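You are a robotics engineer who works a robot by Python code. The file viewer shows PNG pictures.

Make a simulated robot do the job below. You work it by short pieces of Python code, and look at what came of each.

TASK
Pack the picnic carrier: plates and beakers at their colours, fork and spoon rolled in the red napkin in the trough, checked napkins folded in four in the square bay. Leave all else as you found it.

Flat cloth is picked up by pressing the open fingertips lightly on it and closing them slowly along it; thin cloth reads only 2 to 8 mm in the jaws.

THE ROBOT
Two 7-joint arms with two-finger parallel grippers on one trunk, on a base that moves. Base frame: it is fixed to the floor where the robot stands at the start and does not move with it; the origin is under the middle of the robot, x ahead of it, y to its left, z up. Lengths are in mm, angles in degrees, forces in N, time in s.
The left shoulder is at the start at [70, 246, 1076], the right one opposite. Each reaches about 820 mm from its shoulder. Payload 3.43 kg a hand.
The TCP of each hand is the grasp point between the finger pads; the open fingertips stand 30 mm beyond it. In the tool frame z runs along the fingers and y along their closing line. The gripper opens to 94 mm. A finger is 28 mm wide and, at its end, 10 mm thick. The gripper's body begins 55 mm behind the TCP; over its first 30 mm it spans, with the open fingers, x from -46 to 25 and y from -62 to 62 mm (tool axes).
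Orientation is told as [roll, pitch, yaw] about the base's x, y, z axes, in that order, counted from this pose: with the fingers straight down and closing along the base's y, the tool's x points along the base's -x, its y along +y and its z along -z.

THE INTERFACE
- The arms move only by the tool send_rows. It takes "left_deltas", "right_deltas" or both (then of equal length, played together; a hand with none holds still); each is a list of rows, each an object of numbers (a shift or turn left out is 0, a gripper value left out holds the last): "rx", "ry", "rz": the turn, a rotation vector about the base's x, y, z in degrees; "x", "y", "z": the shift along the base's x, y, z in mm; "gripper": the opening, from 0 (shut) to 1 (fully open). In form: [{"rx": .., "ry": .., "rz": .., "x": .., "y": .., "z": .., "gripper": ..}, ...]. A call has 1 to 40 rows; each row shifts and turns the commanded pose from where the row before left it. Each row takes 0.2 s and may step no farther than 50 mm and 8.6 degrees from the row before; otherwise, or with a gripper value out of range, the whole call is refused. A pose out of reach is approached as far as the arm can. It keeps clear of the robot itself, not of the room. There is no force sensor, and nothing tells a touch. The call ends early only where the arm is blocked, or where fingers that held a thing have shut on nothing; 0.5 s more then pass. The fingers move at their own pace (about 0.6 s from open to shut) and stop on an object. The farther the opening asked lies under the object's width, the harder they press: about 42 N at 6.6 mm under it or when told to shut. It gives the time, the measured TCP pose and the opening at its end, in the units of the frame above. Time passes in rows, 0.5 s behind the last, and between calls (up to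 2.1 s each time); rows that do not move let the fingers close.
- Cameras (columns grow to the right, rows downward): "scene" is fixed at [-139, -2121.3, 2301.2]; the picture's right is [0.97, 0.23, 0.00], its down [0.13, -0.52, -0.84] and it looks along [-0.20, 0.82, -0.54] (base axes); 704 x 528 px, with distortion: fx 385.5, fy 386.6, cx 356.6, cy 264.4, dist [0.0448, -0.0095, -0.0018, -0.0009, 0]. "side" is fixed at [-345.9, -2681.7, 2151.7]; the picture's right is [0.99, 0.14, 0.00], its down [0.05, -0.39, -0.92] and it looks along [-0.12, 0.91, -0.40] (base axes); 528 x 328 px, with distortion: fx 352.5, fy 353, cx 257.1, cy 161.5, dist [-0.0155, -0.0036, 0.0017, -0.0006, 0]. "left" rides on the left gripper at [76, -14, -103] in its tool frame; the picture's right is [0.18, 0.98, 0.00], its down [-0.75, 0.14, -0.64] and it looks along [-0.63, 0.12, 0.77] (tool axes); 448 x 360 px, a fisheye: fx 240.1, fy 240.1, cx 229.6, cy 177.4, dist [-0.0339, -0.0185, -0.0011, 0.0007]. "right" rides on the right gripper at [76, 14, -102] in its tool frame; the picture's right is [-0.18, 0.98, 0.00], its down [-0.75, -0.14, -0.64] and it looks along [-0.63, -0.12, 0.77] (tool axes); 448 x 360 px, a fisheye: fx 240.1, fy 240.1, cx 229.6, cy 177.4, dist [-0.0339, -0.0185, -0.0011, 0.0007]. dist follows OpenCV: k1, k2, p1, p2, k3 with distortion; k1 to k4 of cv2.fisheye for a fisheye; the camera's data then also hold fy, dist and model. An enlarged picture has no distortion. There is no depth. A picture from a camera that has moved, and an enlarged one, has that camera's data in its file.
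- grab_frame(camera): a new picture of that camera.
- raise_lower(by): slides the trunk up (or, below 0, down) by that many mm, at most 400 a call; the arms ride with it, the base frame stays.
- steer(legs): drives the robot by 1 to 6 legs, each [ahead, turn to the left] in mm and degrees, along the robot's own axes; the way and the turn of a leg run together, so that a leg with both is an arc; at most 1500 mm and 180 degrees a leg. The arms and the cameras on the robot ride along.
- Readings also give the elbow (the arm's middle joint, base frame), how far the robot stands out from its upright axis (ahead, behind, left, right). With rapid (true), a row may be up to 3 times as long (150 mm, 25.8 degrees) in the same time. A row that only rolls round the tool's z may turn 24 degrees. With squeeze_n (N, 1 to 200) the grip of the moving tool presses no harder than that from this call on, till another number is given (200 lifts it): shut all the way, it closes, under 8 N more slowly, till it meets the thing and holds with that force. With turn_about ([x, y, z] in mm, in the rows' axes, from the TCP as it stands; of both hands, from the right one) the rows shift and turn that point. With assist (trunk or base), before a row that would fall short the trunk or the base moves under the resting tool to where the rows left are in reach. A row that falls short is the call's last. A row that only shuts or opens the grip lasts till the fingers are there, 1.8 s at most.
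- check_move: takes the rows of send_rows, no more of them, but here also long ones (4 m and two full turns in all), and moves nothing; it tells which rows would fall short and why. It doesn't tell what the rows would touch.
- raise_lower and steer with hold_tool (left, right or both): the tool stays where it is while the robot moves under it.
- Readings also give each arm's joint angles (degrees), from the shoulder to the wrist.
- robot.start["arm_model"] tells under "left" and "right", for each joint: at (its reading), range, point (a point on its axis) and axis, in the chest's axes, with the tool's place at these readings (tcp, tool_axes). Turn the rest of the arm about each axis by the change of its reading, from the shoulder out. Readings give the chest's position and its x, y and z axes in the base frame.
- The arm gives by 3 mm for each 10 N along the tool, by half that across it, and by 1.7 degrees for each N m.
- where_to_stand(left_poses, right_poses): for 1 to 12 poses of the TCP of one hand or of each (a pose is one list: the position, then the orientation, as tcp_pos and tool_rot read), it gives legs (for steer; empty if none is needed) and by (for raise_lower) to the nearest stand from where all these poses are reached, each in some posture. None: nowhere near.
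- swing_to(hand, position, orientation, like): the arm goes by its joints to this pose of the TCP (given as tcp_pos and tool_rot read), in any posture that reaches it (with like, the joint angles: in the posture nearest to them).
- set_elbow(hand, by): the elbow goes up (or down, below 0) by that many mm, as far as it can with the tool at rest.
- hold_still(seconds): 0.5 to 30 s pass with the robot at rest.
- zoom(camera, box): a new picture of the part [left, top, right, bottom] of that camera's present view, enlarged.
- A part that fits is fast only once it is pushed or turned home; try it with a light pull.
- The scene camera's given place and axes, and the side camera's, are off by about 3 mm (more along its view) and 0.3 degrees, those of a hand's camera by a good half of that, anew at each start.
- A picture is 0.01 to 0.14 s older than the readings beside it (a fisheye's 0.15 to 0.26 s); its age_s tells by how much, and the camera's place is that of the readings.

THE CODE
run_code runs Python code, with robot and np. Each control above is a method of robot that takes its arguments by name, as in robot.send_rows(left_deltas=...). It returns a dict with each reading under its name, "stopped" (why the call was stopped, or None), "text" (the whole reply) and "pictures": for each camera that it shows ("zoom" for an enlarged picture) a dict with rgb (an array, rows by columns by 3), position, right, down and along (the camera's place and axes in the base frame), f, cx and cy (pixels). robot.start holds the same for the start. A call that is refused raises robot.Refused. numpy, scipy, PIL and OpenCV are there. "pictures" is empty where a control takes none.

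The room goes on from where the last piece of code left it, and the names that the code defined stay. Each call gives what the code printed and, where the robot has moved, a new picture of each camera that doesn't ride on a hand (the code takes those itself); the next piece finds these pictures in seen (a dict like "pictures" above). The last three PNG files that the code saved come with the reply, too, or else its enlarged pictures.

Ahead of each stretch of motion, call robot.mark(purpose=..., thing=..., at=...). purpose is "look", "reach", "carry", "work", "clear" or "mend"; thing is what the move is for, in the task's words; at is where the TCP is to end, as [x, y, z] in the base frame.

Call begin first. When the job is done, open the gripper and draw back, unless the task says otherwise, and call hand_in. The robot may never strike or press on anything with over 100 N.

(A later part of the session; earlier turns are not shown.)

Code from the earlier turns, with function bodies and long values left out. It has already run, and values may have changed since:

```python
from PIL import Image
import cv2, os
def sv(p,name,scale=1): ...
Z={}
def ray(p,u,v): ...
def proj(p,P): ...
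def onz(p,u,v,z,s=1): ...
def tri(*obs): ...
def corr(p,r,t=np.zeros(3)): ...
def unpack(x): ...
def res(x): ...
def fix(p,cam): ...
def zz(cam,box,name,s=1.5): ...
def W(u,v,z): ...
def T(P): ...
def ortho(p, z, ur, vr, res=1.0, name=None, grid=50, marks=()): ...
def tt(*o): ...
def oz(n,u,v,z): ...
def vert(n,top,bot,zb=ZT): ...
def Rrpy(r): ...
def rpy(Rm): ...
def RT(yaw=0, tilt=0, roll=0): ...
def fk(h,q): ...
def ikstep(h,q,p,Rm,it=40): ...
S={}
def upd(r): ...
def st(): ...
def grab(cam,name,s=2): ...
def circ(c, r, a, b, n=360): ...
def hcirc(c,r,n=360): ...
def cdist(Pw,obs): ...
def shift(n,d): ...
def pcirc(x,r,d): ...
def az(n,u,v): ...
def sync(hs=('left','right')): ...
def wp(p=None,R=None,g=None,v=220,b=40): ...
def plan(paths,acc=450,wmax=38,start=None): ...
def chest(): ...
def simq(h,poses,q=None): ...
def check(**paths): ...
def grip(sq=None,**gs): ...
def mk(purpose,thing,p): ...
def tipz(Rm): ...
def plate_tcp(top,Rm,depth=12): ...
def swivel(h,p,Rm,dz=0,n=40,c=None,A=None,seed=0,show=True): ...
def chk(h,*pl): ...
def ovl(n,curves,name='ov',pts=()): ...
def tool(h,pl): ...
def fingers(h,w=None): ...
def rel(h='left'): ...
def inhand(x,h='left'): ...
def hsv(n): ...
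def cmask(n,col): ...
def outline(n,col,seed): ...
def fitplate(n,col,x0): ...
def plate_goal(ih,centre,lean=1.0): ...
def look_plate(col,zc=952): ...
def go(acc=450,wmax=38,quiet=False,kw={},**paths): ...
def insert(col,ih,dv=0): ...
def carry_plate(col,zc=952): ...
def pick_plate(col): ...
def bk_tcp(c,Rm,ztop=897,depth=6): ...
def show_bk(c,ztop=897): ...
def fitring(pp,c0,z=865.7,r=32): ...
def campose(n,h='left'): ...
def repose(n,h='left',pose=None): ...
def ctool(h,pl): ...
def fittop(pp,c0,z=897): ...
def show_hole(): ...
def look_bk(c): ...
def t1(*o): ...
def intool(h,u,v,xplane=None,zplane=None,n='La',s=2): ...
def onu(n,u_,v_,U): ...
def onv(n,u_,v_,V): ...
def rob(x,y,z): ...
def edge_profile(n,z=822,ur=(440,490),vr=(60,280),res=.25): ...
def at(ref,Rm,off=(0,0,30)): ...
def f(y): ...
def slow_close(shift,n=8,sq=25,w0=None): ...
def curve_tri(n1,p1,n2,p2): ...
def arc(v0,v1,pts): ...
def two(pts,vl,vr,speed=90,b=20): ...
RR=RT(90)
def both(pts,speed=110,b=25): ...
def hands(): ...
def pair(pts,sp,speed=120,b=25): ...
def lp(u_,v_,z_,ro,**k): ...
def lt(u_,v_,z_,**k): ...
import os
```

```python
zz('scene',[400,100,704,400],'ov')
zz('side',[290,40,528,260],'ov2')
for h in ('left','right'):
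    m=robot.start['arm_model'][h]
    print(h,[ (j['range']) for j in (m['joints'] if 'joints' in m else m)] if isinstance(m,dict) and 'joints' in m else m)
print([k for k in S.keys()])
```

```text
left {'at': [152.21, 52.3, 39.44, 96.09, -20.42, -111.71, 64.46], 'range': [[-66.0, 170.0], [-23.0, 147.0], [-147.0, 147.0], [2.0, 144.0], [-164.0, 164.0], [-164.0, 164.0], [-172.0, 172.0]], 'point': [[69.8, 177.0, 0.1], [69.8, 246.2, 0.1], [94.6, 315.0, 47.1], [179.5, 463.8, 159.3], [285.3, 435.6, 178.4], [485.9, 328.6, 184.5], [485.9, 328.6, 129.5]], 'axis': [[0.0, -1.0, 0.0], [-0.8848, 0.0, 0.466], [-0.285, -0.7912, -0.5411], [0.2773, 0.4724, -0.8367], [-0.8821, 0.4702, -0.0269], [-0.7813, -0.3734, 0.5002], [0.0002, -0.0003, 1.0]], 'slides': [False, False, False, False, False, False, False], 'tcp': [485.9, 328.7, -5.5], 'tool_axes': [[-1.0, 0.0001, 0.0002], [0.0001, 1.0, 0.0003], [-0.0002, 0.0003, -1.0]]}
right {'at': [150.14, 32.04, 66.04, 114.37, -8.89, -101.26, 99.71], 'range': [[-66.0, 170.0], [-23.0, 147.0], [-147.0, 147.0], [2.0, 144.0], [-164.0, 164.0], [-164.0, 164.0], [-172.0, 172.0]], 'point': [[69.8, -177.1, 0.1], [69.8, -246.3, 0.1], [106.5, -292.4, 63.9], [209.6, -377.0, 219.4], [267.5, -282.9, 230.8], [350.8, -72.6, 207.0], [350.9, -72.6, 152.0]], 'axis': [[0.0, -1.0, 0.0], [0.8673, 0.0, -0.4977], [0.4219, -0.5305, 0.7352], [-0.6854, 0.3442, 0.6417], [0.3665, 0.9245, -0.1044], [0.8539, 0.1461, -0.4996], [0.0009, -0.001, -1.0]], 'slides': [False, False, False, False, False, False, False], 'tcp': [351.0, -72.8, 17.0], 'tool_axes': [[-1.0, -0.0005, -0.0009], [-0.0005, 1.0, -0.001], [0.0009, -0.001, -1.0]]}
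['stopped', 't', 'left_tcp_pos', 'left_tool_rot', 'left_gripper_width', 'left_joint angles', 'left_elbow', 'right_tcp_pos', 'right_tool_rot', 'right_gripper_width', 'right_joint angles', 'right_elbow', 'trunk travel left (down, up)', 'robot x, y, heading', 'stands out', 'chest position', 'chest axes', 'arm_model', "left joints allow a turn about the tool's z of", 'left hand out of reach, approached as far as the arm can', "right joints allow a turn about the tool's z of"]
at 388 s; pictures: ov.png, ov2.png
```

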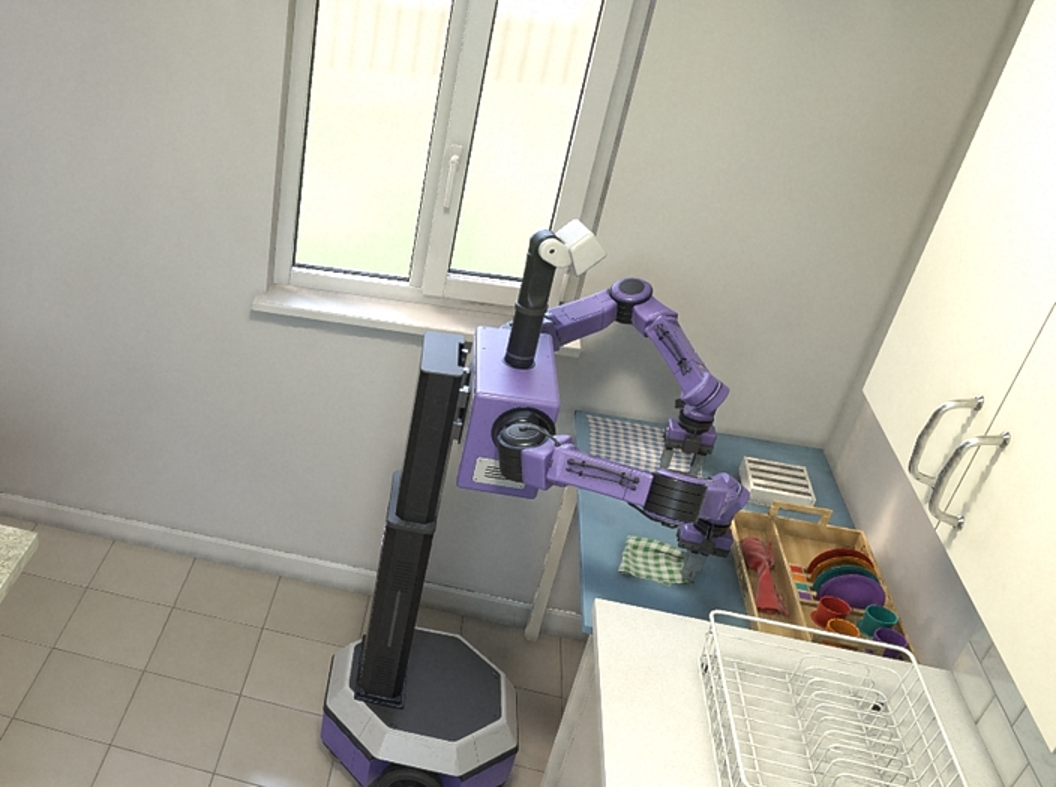

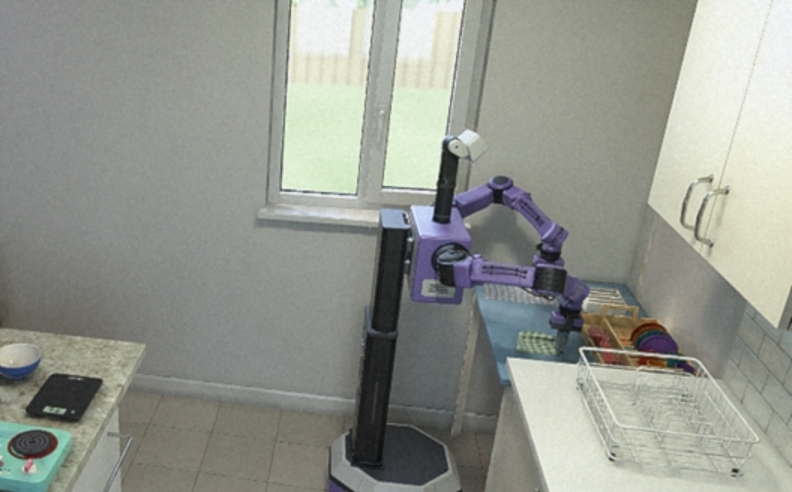

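```python
try: print(tt(('ov',863,390),('ov2',647,205)))
except Exception as e: print(e)
print(onu('ov',863,390,700), onv('ov',863,390,-320))
print(S['trunk travel left (down, up)'])
P=[wp((635,-98,960),RR,v=90),wp((600,-90,1255),RR,v=140)]
check(right=P)
```

```text
(array([ 742., -295., 1436.]), [0.3, 0.3])
[ 700.  -410.9 1490.7] [ 733.2 -320.  1447.6]
[-737.0, 103.0]
right rows 17 qmin [ 105.   32.   58.   93.  -58. -123.   -3.] qmax [147.  39.  68. 111.  -0. -78.  11.] err 0.1 elbow v -386.0 -357.0 z 1207.0
every row is in reach
at 388 s; pictures: scene, side
```

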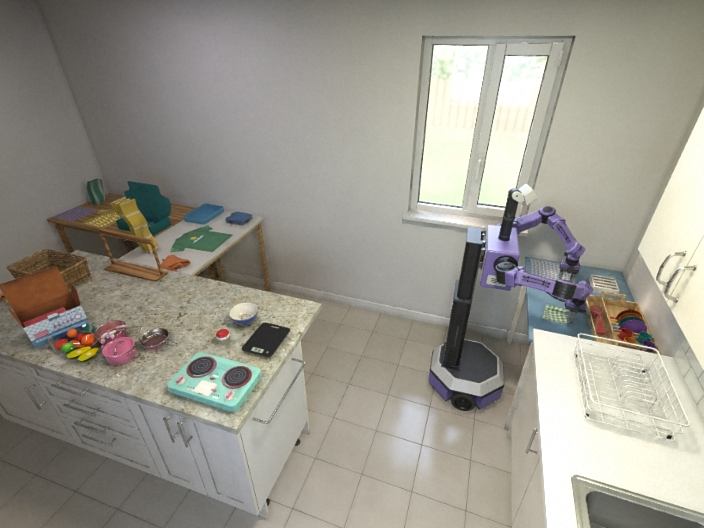

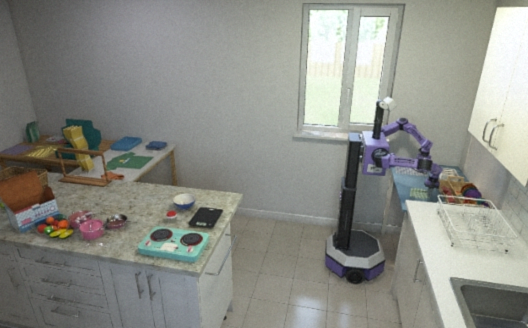

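```python
Ra=RT(-90,25); Rb=RT(-90,55)
PR=[wp((635,-98,960),RR,v=90),wp((600,-90,1255),RR,v=140)]
PL=[wp(at((606,105,962),Ra),Ra,60),wp(at((600,90,965),Rb),Rb,70)]
check(right=PR,left=PL)
```

```text
right rows 17 qmin [ 105.   32.   58.   93.  -58. -123.   -3.] qmax [147.  39.  68. 111.  -0. -78.  11.] err 0.1 elbow v -386.0 -357.0 z 1207.0
left rows 17 qmin [ 83.  34.  70. 109. -51. -90. -47.] qmax [112.  63.  87. 117. -37. -53.   3.] err 0.1 elbow v 411.0 509.0 z 1135.0
every row is in reach
at 388 s; pictures: scene, side
```

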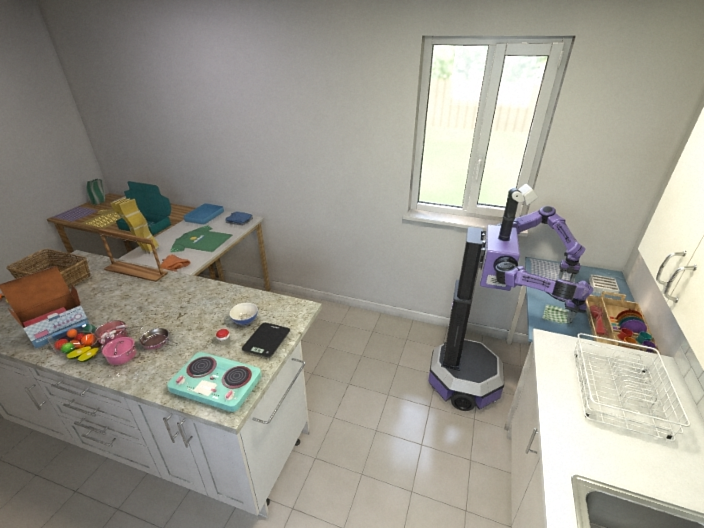

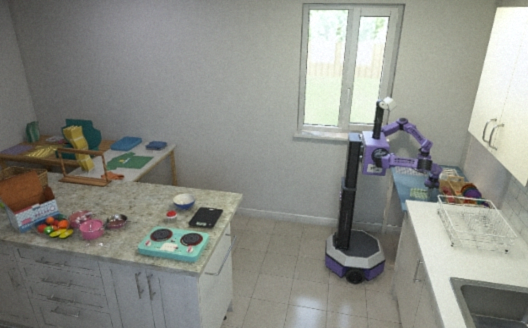

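```python
Ra=RT(-90,18); Rb=RT(-90,45)
PR=[wp((635,-98,960),RR,v=90),wp((600,-90,1255),RR,v=140)]
PL=[wp(at((606,102,962),Ra),Ra,60),wp(at((600,70,965),Rb),Rb,70)]
mk('mend','green checked napkin',(600,-90,1255))
go(right=PR,left=PL)
robot.hold_still(seconds=0.5)
zz('scene',[520,215,620,335],'a1',1)
zz('side',[385,120,465,205],'a2',1)
grab('left','L0')
```

```text
right at [ 600.2  -90.2 1254. ] err [ 0.2 -0.2 -1. ] w 1.9 elb [ 408. -355. 1371.] q [148, 32, 66, 93, 0, -123, 10] cz 1157.0
left at [602.8  90.5 984.5] err [ 2.8 -0.7 -1.7] w 69.1 elb [ 399.  489. 1155.] q [90, 56, 83, 116, -47, -57, -31] cz 1157.0
at 395 s; pictures: scene, side, a1.png, a2.png, L0.png
```

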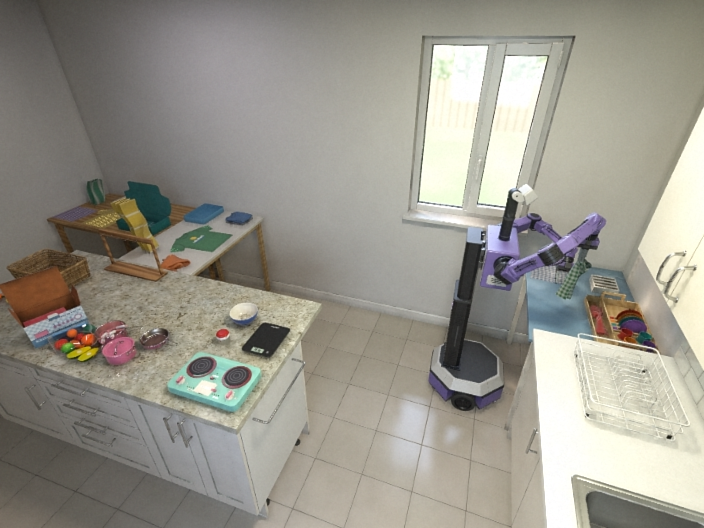

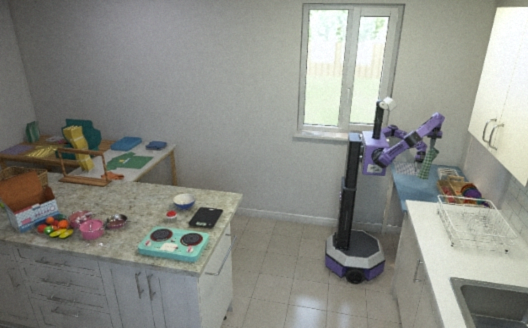

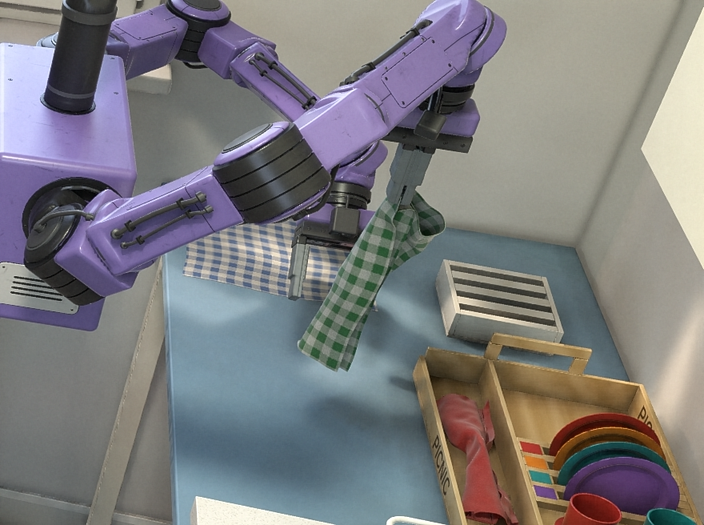

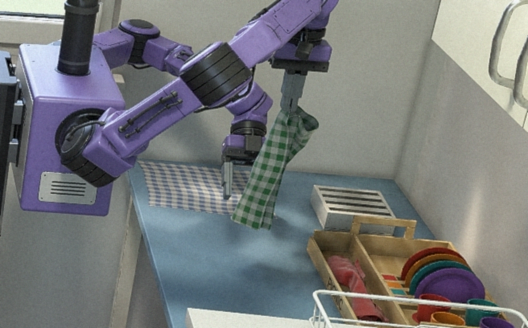

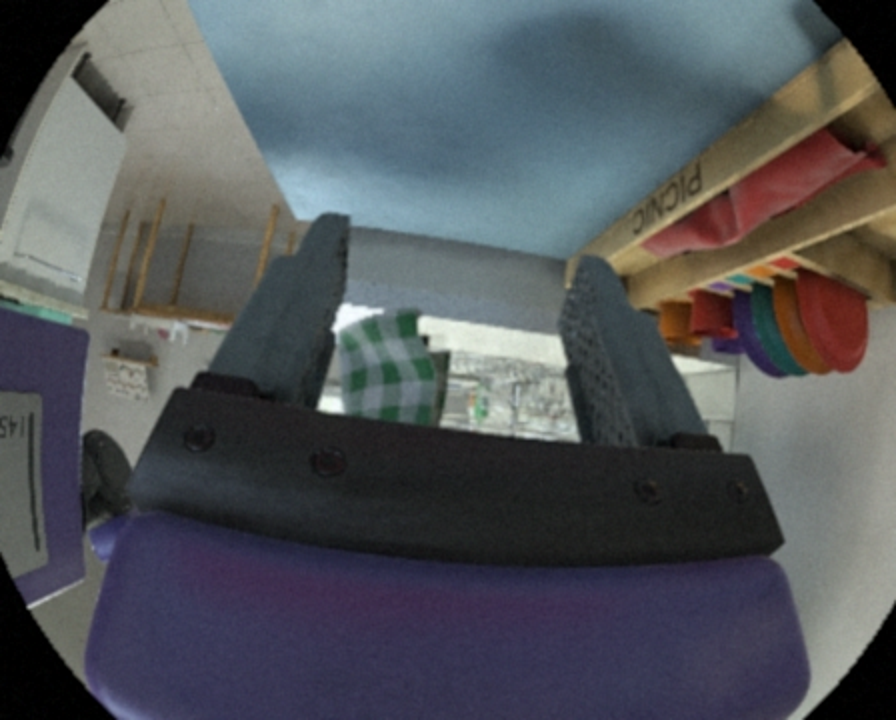

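```python
zz('scene',[562,250,594,284],'a1',1.5)
zz('side',[415,140,445,170],'a2',2)
grab('right','R0')
```

```text
at 395 s; pictures: a1.png, a2.png, R0.png
```

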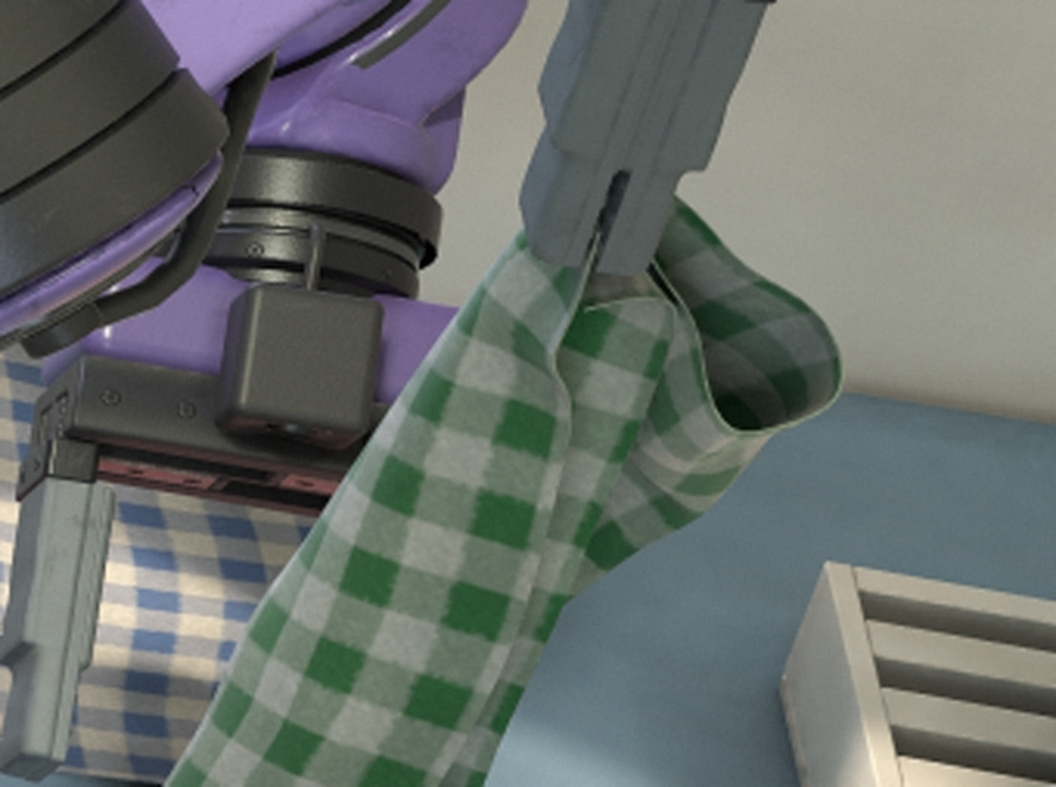

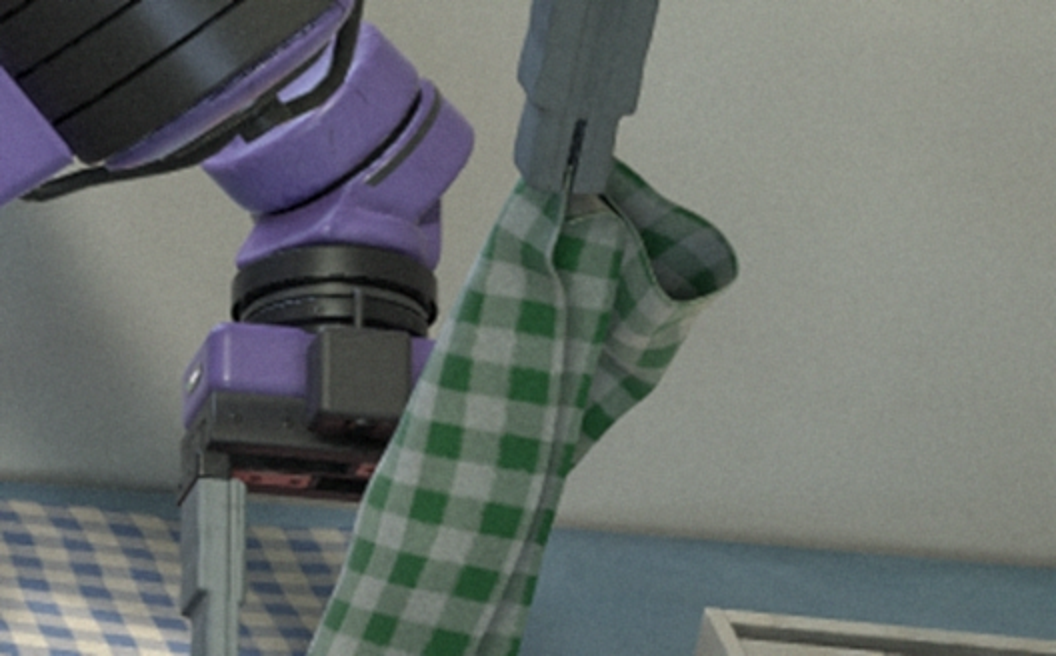

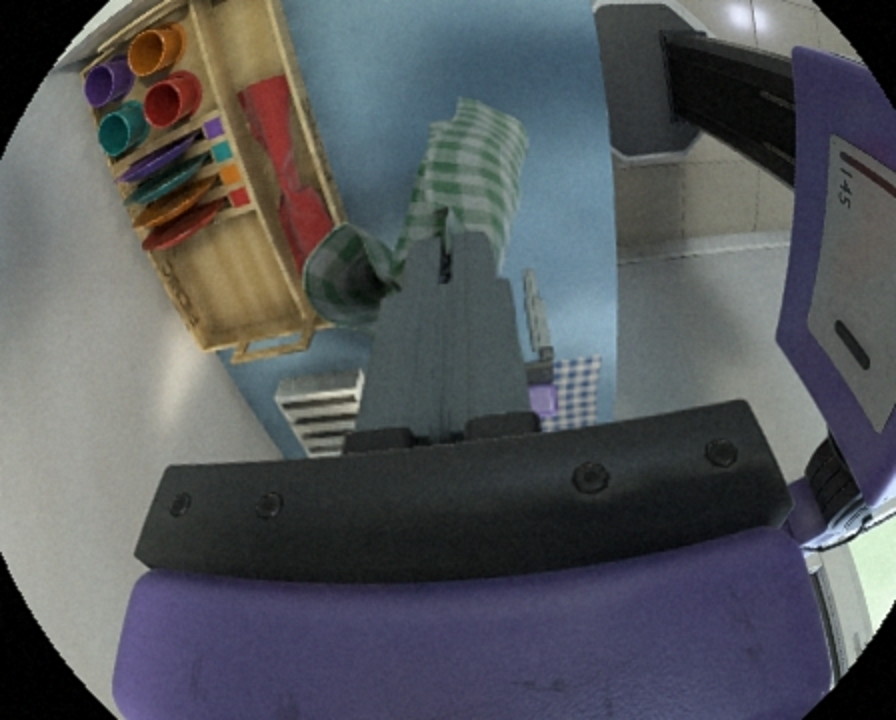

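```python
zz('scene',[553,272,585,304],'a3',1.5)
zz('side',[410,155,440,185],'a4',2)
zz('left',[155,140,245,225],'lb',2)
```

```text
at 395 s; pictures: a3.png, a4.png, lb.png
```

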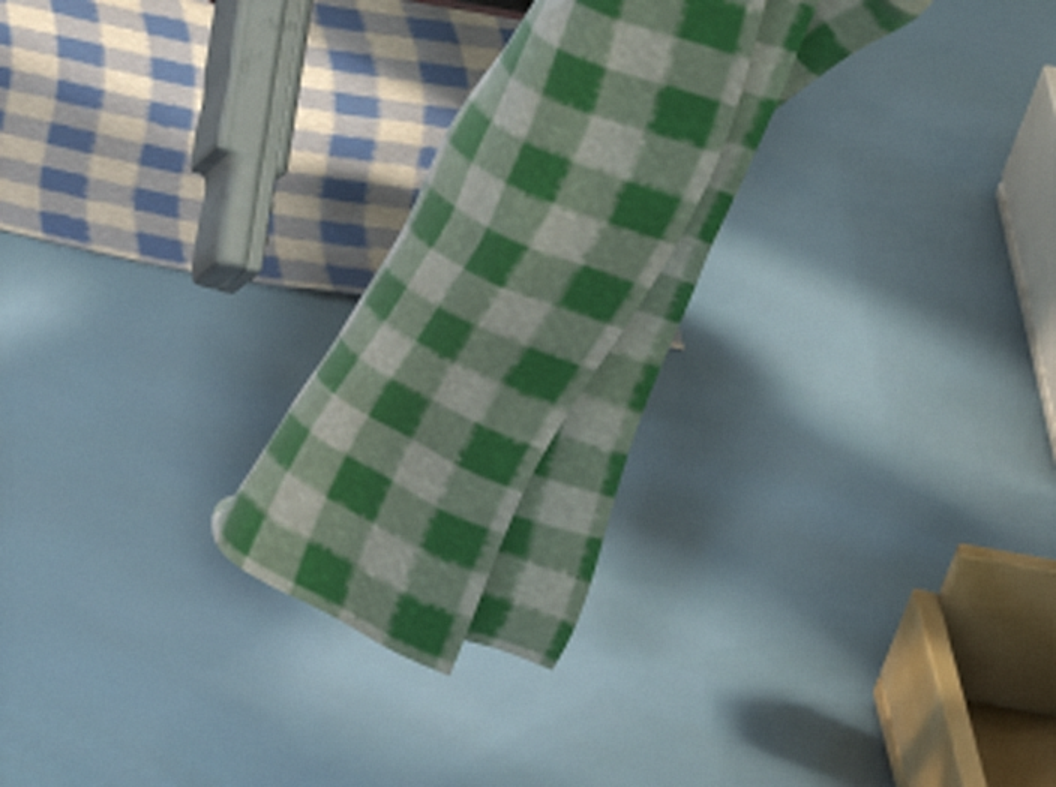

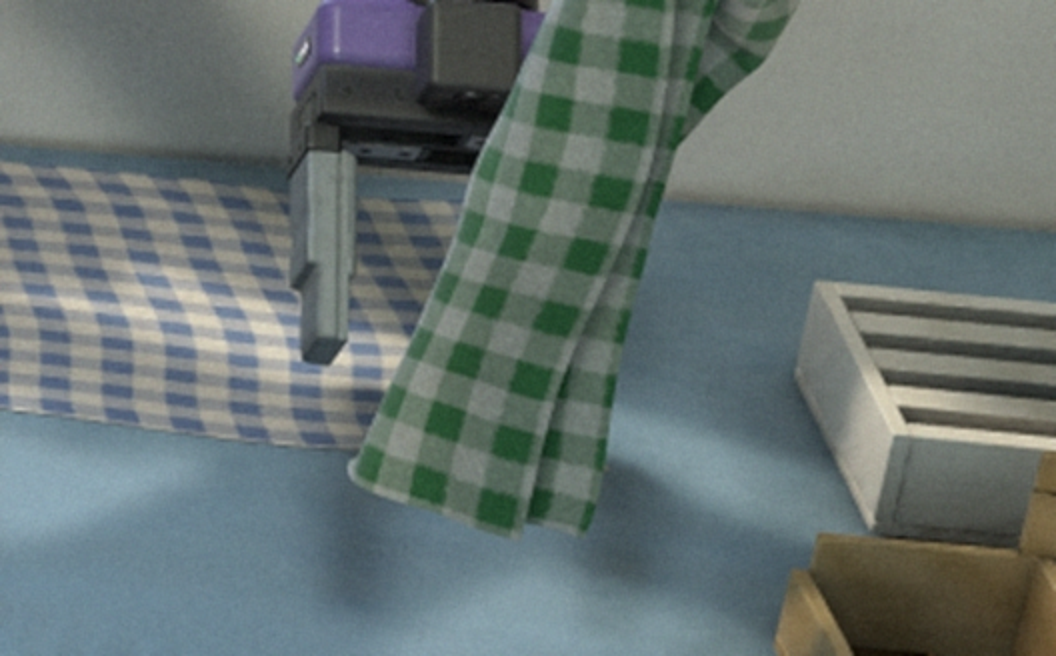

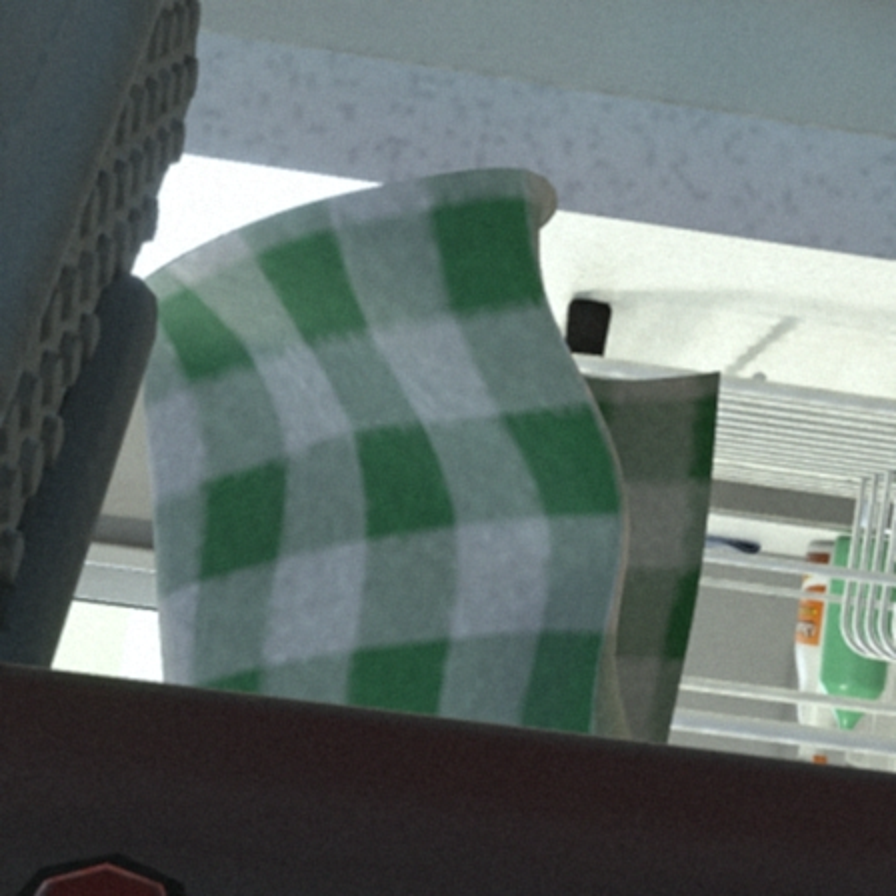

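```python
zz('right',[140,40,275,175],'rb',2)
zz('right',[145,95,230,180],'rb2',2)
```

```text
at 395 s; pictures: rb.png, rb2.png
```

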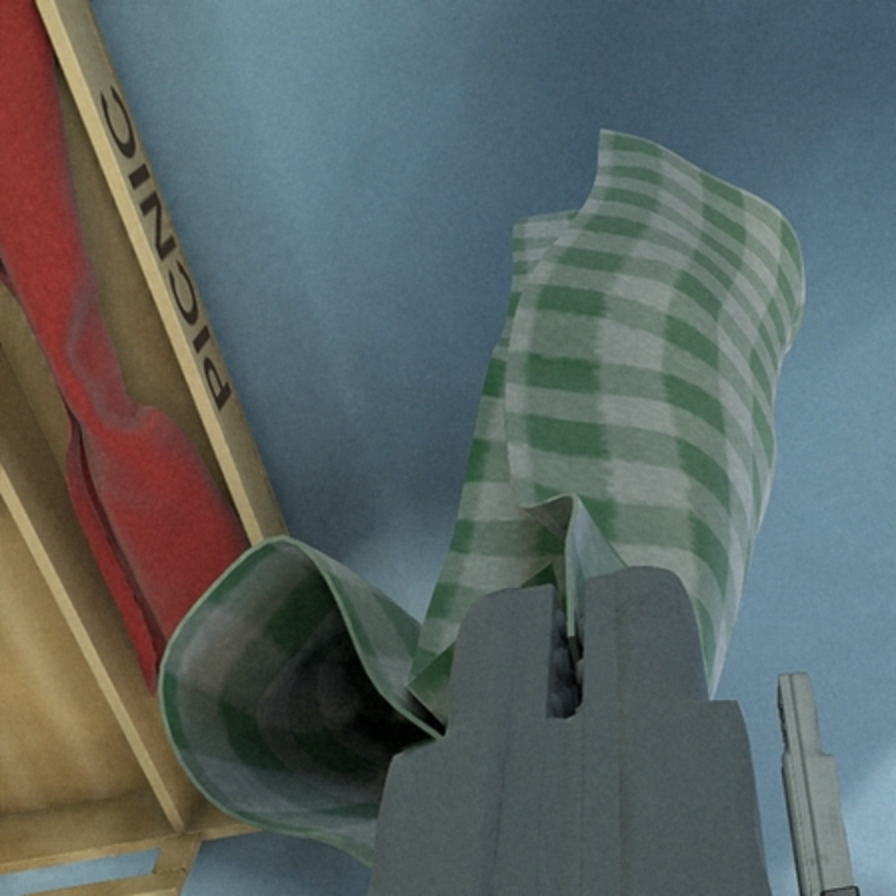

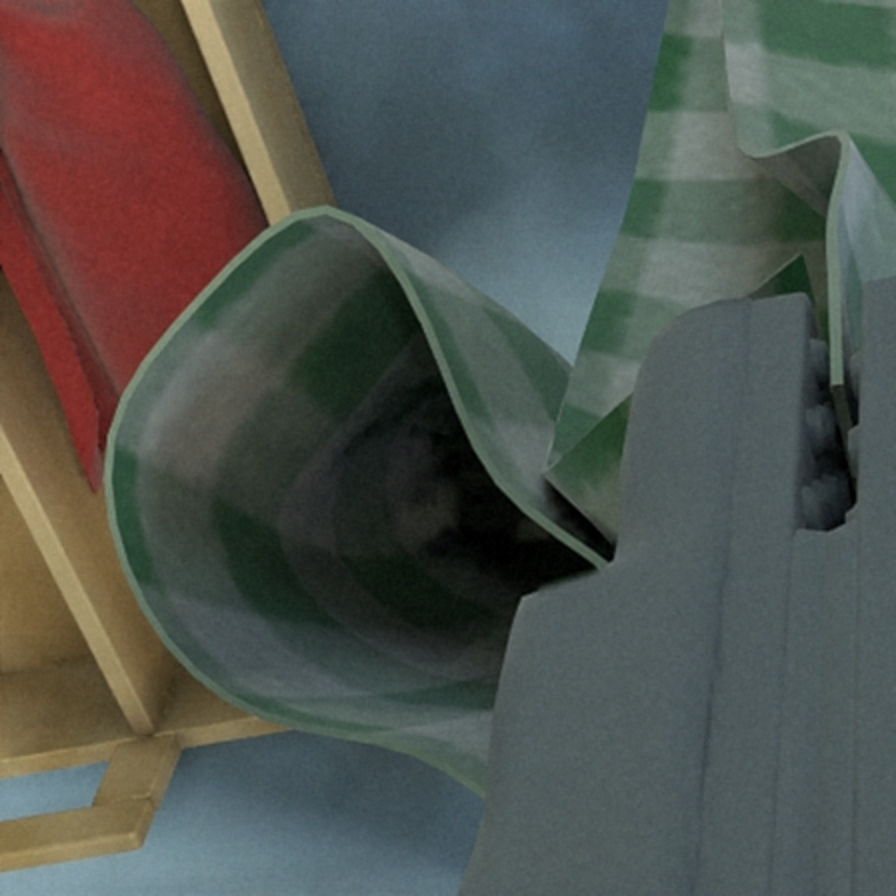

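```python
rimR=np.array([(605,565),(550,528),(495,482),(460,412),(425,320),(385,250),(350,218),(322,210),(280,225),(220,275),(160,345),(120,410),(108,470),(115,540),(140,610),(190,675),(250,712),(330,735),(410,757),(485,795)],float)
rimS=np.array([(655,265),(672,288),(690,312),(700,345),(706,380),(720,415),(738,432),(770,429),(800,418),(830,400),(842,375),(838,345),(820,315),(790,295),(755,272),(720,240),(680,200)],float)
def dens(P,n=300):
    s=np.r_[0,np.cumsum(np.linalg.norm(np.diff(P,axis=0),axis=1))]; t=np.linspace(0,s[-1],n); return np.stack([np.interp(t,s,P[:,k]) for k in range(2)],1)
DS=dens(rimS,150)
for p in rimR:
    res=[]
    for q in DS:
        X,r=tri((Z['rb2'],p[0],p[1],2),(Z['a1'],q[0],q[1],1.5)); res.append((max(r),T(X),q))
    rr=np.array([x[0] for x in res])
    idx=[i for i in range(len(rr)) if (i==0 or rr[i]<=rr[i-1]) and (i==len(rr)-1 or rr[i]<rr[i+1]) and rr[i]<3]
    print(p,[(res[i][1].round(0).tolist(),res[i][2].round(0).tolist(),res[i][0]) for i in idx][:3])
```

```text
[605. 565.] [([624.0, -79.0, 1211.0], [680.0, 298.0], 0.1), ([616.0, -98.0, 1243.0], [693.0, 213.0], 0.1)]
[550. 528.] [([630.0, -78.0, 1203.0], [696.0, 332.0], 0.1), ([619.0, -100.0, 1241.0], [707.0, 227.0], 0.1)]
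[495. 482.] [([638.0, -74.0, 1186.0], [710.0, 391.0], 0.1), ([621.0, -103.0, 1240.0], [720.0, 240.0], 0.1)]
[460. 412.] [([639.0, -81.0, 1185.0], [717.0, 408.0], 0.0), ([621.0, -109.0, 1242.0], [726.0, 245.0], 0.1)]
[425. 320.] [([638.0, -91.0, 1189.0], [723.0, 418.0], 0.1), ([621.0, -116.0, 1244.0], [731.0, 250.0], 0.0)]
[385. 250.] [([639.0, -98.0, 1190.0], [734.0, 428.0], 0.0), ([621.0, -120.0, 1246.0], [737.0, 256.0], 0.1)]
[350. 218.] [([640.0, -101.0, 1192.0], [744.0, 431.0], 0.0), ([623.0, -122.0, 1245.0], [745.0, 263.0], 0.0)]
[322. 210.] [([641.0, -103.0, 1194.0], [755.0, 430.0], 0.1), ([624.0, -122.0, 1244.0], [751.0, 268.0], 0.1)]
[280. 225.] [([644.0, -103.0, 1194.0], [771.0, 429.0], 0.0), ([627.0, -121.0, 1242.0], [763.0, 277.0], 0.1)]
[220. 275.] [([649.0, -101.0, 1197.0], [799.0, 418.0], 0.2), ([634.0, -117.0, 1237.0], [785.0, 292.0], 0.0)]
[160. 345.] [([654.0, -98.0, 1200.0], [825.0, 403.0], 0.0), ([641.0, -111.0, 1231.0], [811.0, 309.0], 0.1)]
[120. 410.] [([653.0, -100.0, 1215.0], [839.0, 352.0], 0.0), ([652.0, -101.0, 1218.0], [838.0, 344.0], 0.0)]
[108. 470.] [([654.0, -96.0, 1215.0], [838.0, 344.0], 1.1)]
[115. 540.] [([657.0, -89.0, 1212.0], [838.0, 344.0], 1.8)]
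[140. 610.] [([659.0, -80.0, 1207.0], [838.0, 344.0], 2.1)]
[190. 675.] [([662.0, -70.0, 1201.0], [838.0, 344.0], 1.3)]
[250. 712.] [([668.0, -54.0, 1184.0], [841.0, 378.0], 0.1), ([665.0, -58.0, 1191.0], [840.0, 359.0], 0.3), ([660.0, -64.0, 1200.0], [832.0, 335.0], 0.0)]
[330. 735.] [([670.0, -38.0, 1165.0], [812.0, 411.0], 0.0), ([651.0, -67.0, 1209.0], [798.0, 300.0], 0.1)]
[410. 757.] [([668.0, -25.0, 1152.0], [778.0, 426.0], 0.1), ([644.0, -65.0, 1212.0], [770.0, 282.0], 0.0)]
[485. 795.] [([665.0, -10.0, 1141.0], [740.0, 432.0], 0.1), ([638.0, -63.0, 1214.0], [743.0, 261.0], 0.1)]
at 395 s; pictures: none, as the robot has not moved
```

```python
def bright(n,name,g=0.55,s=2):
    a=Z[n]['rgb'].astype(float)/255; a=(a**g*255).astype(np.uint8)
    hsv=cv2.cvtColor(a,cv2.COLOR_RGB2HSV).astype(float); hsv[...,1]=np.clip(hsv[...,1]*1.8,0,255); a=cv2.cvtColor(hsv.astype(np.uint8),cv2.COLOR_HSV2RGB)
    Image.fromarray(a).resize((int(a.shape[1]*s),int(a.shape[0]*s)),Image.BICUBIC).save(name+'.png')
bright('rb2','b1'); bright('a1','b2',s=1.5)
print(list(Z.keys()))
```

```text
['s1', 's2', 's3', 'z1', 'l1', 'r1', 'l2', 's4', 's5', 's6', 'L0', 'R0', 's7', 's8', 's9', 's10', 's11', 'r2', 'l3', 's12', 'L1', 'R1', 'l4', 'l5', 'r3', 'l6', 'l7', 'r4', 's13', 'L2', 'R2', 'l8', 'r5', 'l9', 'l10', 'l11', 'l9m', 's2m', 'La', 'la', 'lb', 'rb', 'sx', 'lc', 'ld', 'sy', 's0', 'sd', 'rc', 'a1', 'a2', 'ov', 'ov2', 'a3', 'a4', 'rb2']
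at 395 s; pictures: b1.png, b2.png
```

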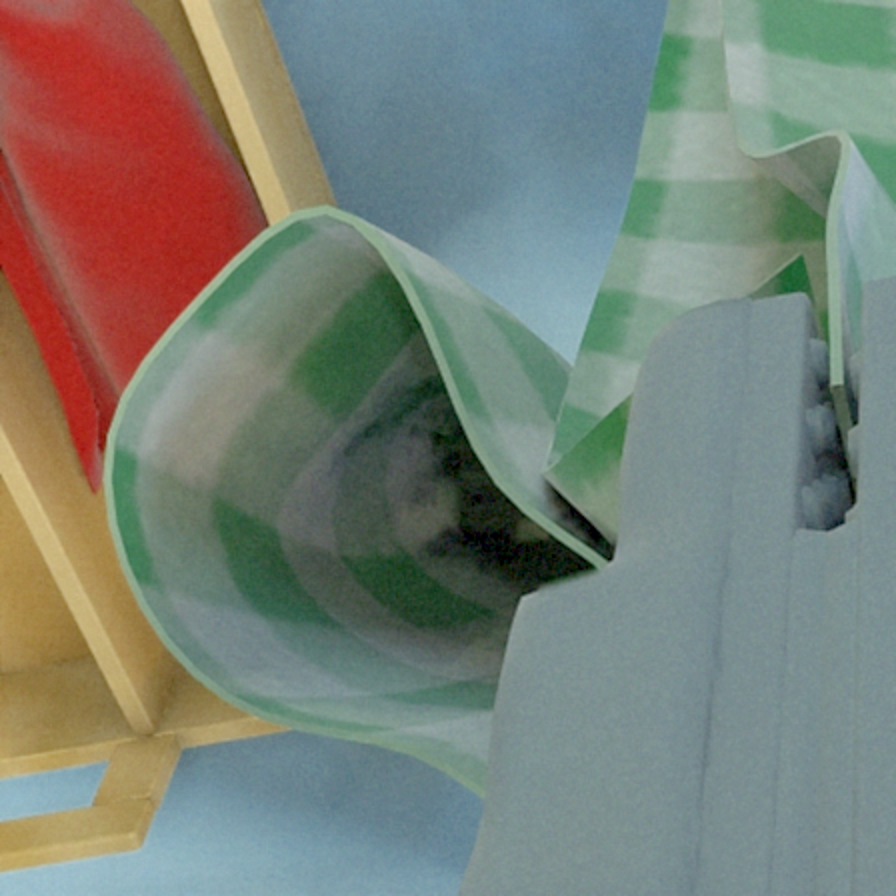

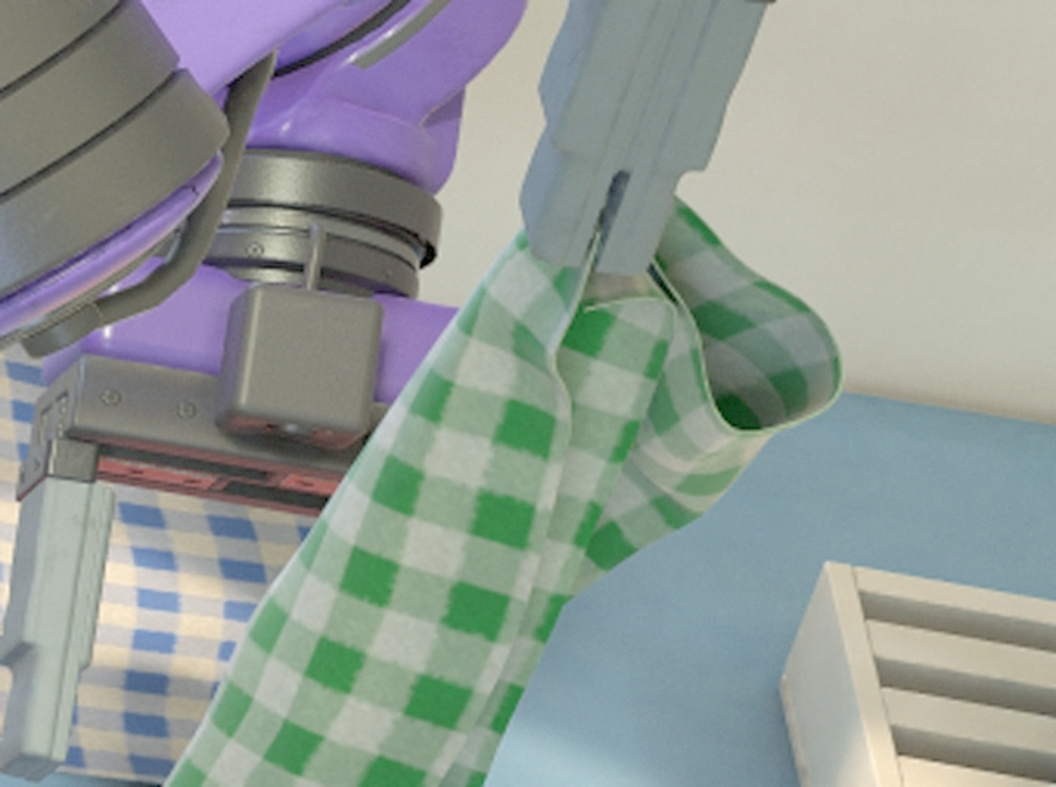

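```python
print(tt(('rb2',352,345),('a1',700,482)))
print(tt(('rb2',410,400),('a1',612,548)))
print(tt(('rb2',165,340),('a1',822,405)))
print('sil',[onv('a1',x,y,v) for x,y,v in ((770,445,-98),(705,510,-85),(605,570,-70),(565,603,-65))])
print('B4',tt(('rb',602,130),('a3',450,672)),'B3',tt(('rb',513,225),('a3',553,667)),tt(('lb',718,373),('a3',553,667)))
print('lbcorner',tt(('lb',530,170),('a3',222,520)), onv('lb',530,170,-30), onv('lb',150,285,-60))
print('A2 cusp',tt(('rb2',548,468),('a1',668,300)),tt(('rb2',800,258),('a1',585,312)))
```

```text
(array([ 648.,  -60., 1154.]), [1.3, 1.3])
(array([ 649.,  -28., 1116.]), [6.1, 6.1])
(array([ 657.,  -84., 1192.]), [0.4, 0.4])
sil [array([ 646.8,  -98. , 1187.7]), array([ 642.6,  -85. , 1161.1]), array([ 631.4,  -70. , 1132.6]), array([ 627.2,  -65. , 1119.3])]
B4 (array([ 594., -108.,  980.]), [2.5, 2.5]) B3 (array([621., -90., 975.]), [3.8, 3.8]) (array([620., -81., 970.]), [0.8, 0.8])
lbcorner (array([574., -14., 955.]), [17.7, 17.7]) [591.5 -30.  957. ] [549.  -60.  972.3]
A2 cusp (array([ 621.,  -69., 1205.]), [3.5, 3.5]) (array([ 595.,  -96., 1215.]), [7.4, 7.4])
at 395 s; pictures: none, as the robot has not moved
```

```python
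R1=RT(150); R2=RT(205); Lt=RT(-90,55)
ax=np.array([0,np.sin(np.radians(55)),np.cos(np.radians(55))])
apex=np.array([570,-19,1119.])
PR=[wp((595,-80,1215),R1),wp((590,-70,1175),R2)]
PL=[wp(at((585,65,1060),RT(-90,50)),RT(-90,50),65),wp(at(apex+ax*40,Lt),Lt,60)]
check(right=PR,left=PL)
PR2=PR+[wp()]; PL2=PL+[wp(at(apex-ax*22,Lt),Lt,60)]
check(right=PR2,left=PL2)
```

```text
right rows 17 qmin [ 112.   32.   67.   93.  -15. -137.  -77.] qmax [ 147.   37.  101.  104.   -1. -123.    8.] err 0.1 elbow v -373.0 -357.0 z 1254.0
left rows 17 qmin [ 91.  53.  84. 117. -47. -61. -30.] qmax [104.  59.  94. 120. -32. -57. -18.] err 0.2 elbow v 480.0 499.0 z 1156.0
every row is in reach
right rows 19 qmin [ 112.   32.   67.   93.  -15. -137.  -77.] qmax [ 147.   37.  101.  104.   -1. -123.    8.] err 0.1 elbow v -373.0 -357.0 z 1254.0
left rows 19 qmin [ 91.  44.  84. 117. -47. -61. -30.] qmax [103.  59.  94. 120. -33. -49. -15.] err 0.2 elbow v 450.0 499.0 z 1156.0
every row is in reach
at 395 s; pictures: scene, side
```

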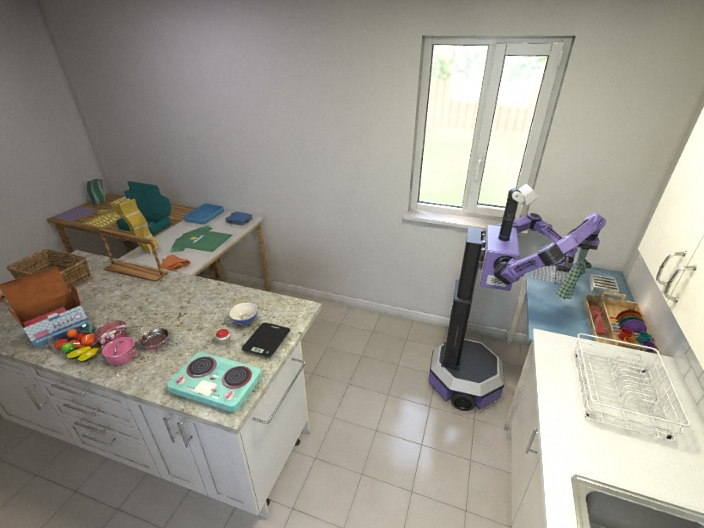

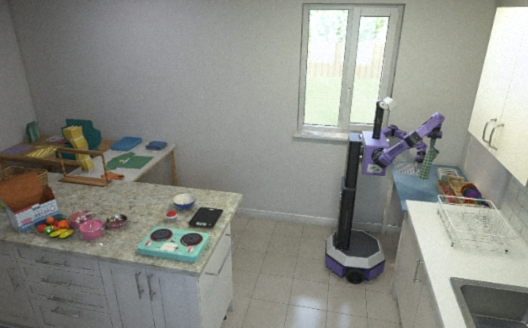

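```python
mk('mend','green checked napkin',at(apex+ax*40,Lt))
go(right=PR,left=PL)
zz('left',[160,80,300,220],'lb',2)
zz('right',[145,95,230,180],'rb2',2)
zz('scene',[548,255,596,305],'a1',1.5)
```

```text
right at [ 590.3  -70.  1174.2] err [ 0.3 -0.  -0.8] w 1.6 elb [ 490. -371. 1253.] q [111, 36, 101, 105, -15, -137, -76] cz 1157.0
left at [ 572.2   38.1 1157.7] err [ 2.2 -0.2 -1.5] w 60.2 elb [ 405.  479. 1205.] q [103, 52, 95, 119, -33, -59, -18] cz 1157.0
at 401 s; pictures: scene, side, lb.png, rb2.png, a1.png
```

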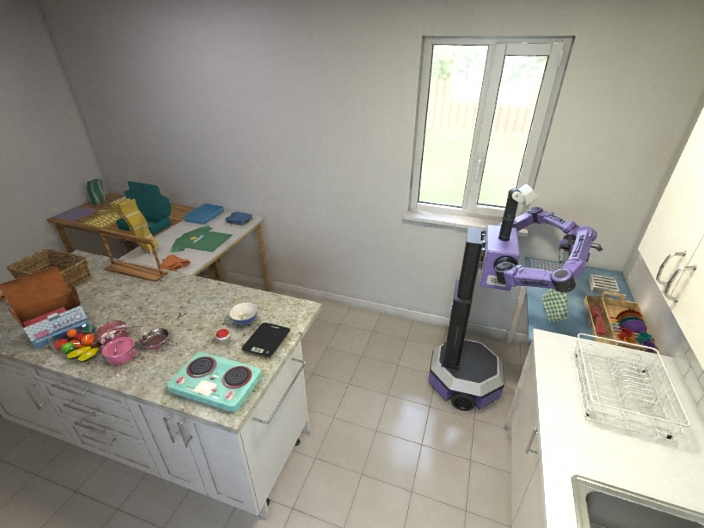

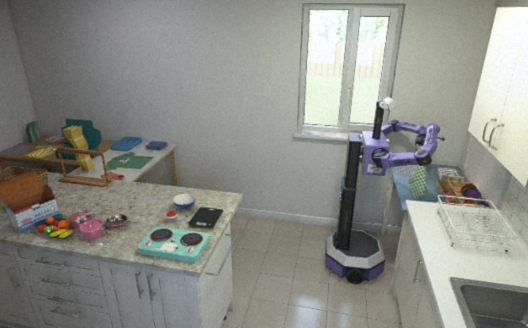

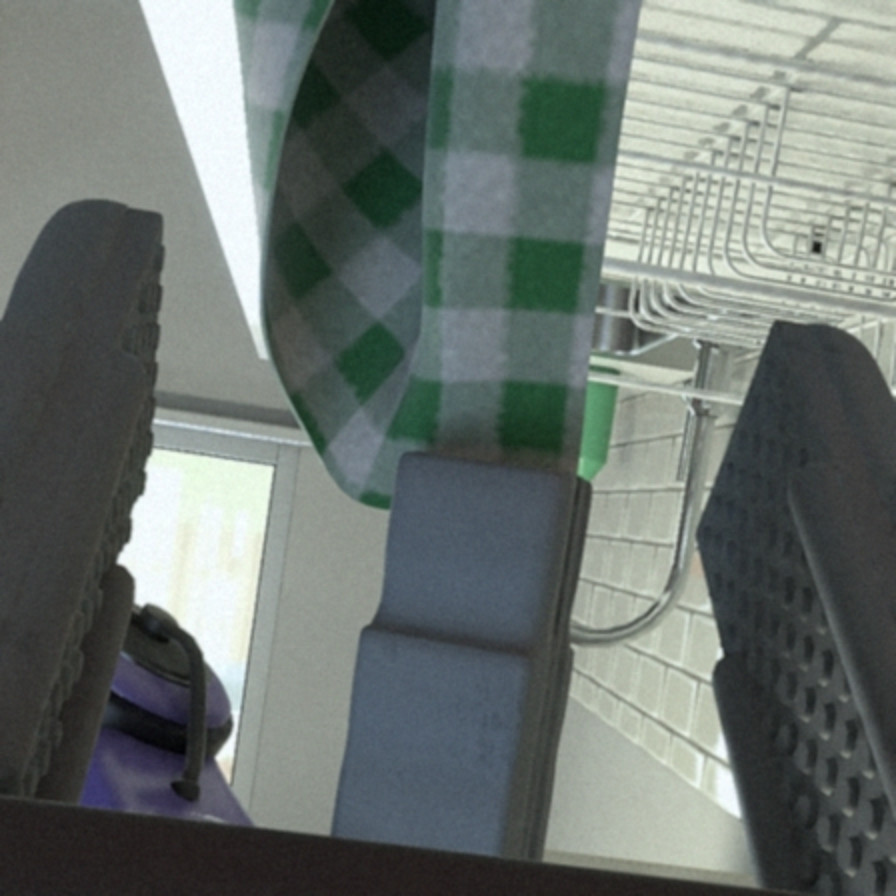

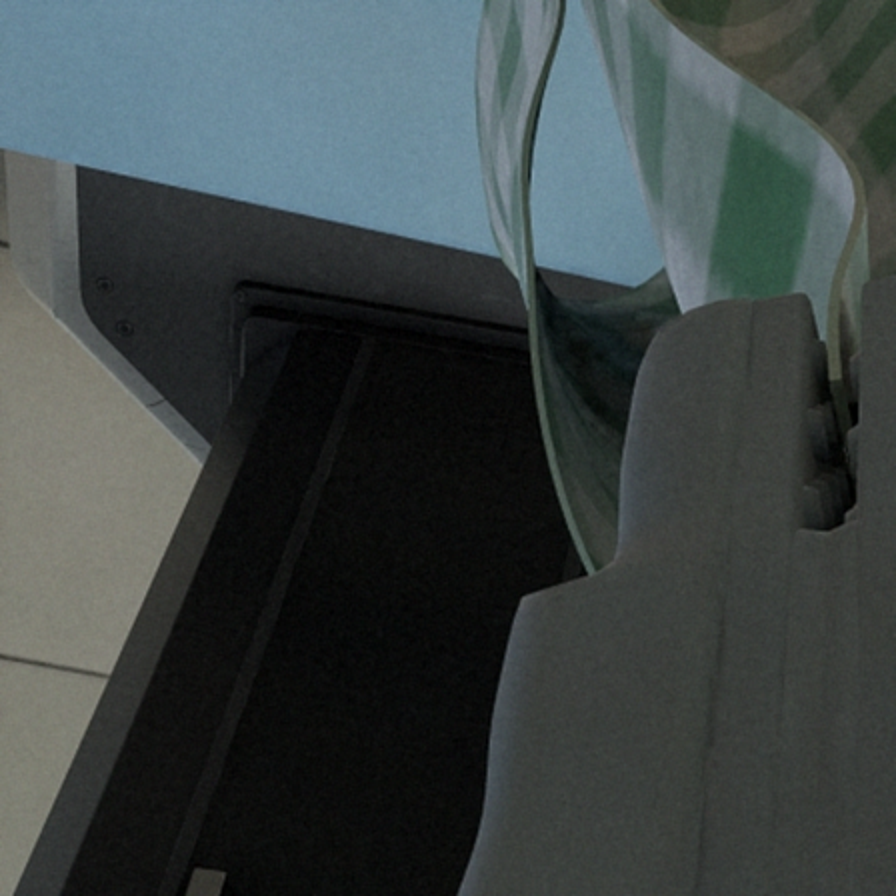

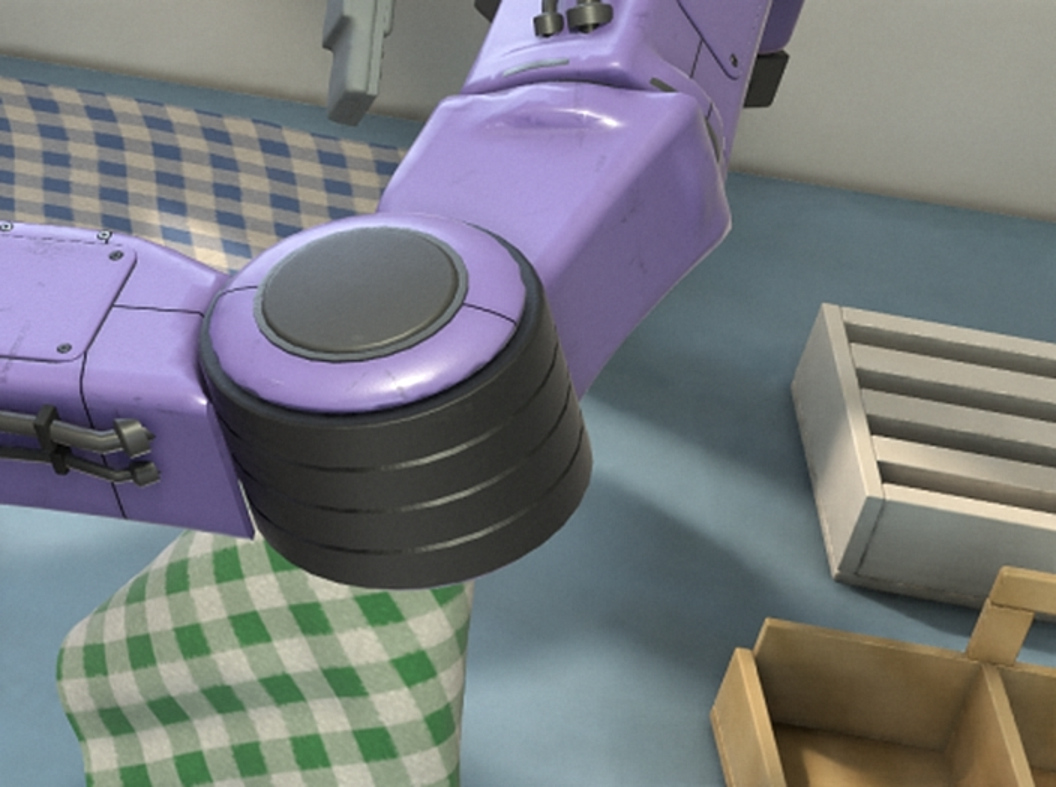

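```python
grab('left','L0'); grab('right','R0'); hands()
zz('scene',[535,280,585,330],'a1',1.5)
zz('side',[395,155,445,205],'a2',2)
```

```text
at 401 s; pictures: both.png, a1.png, a2.png
```

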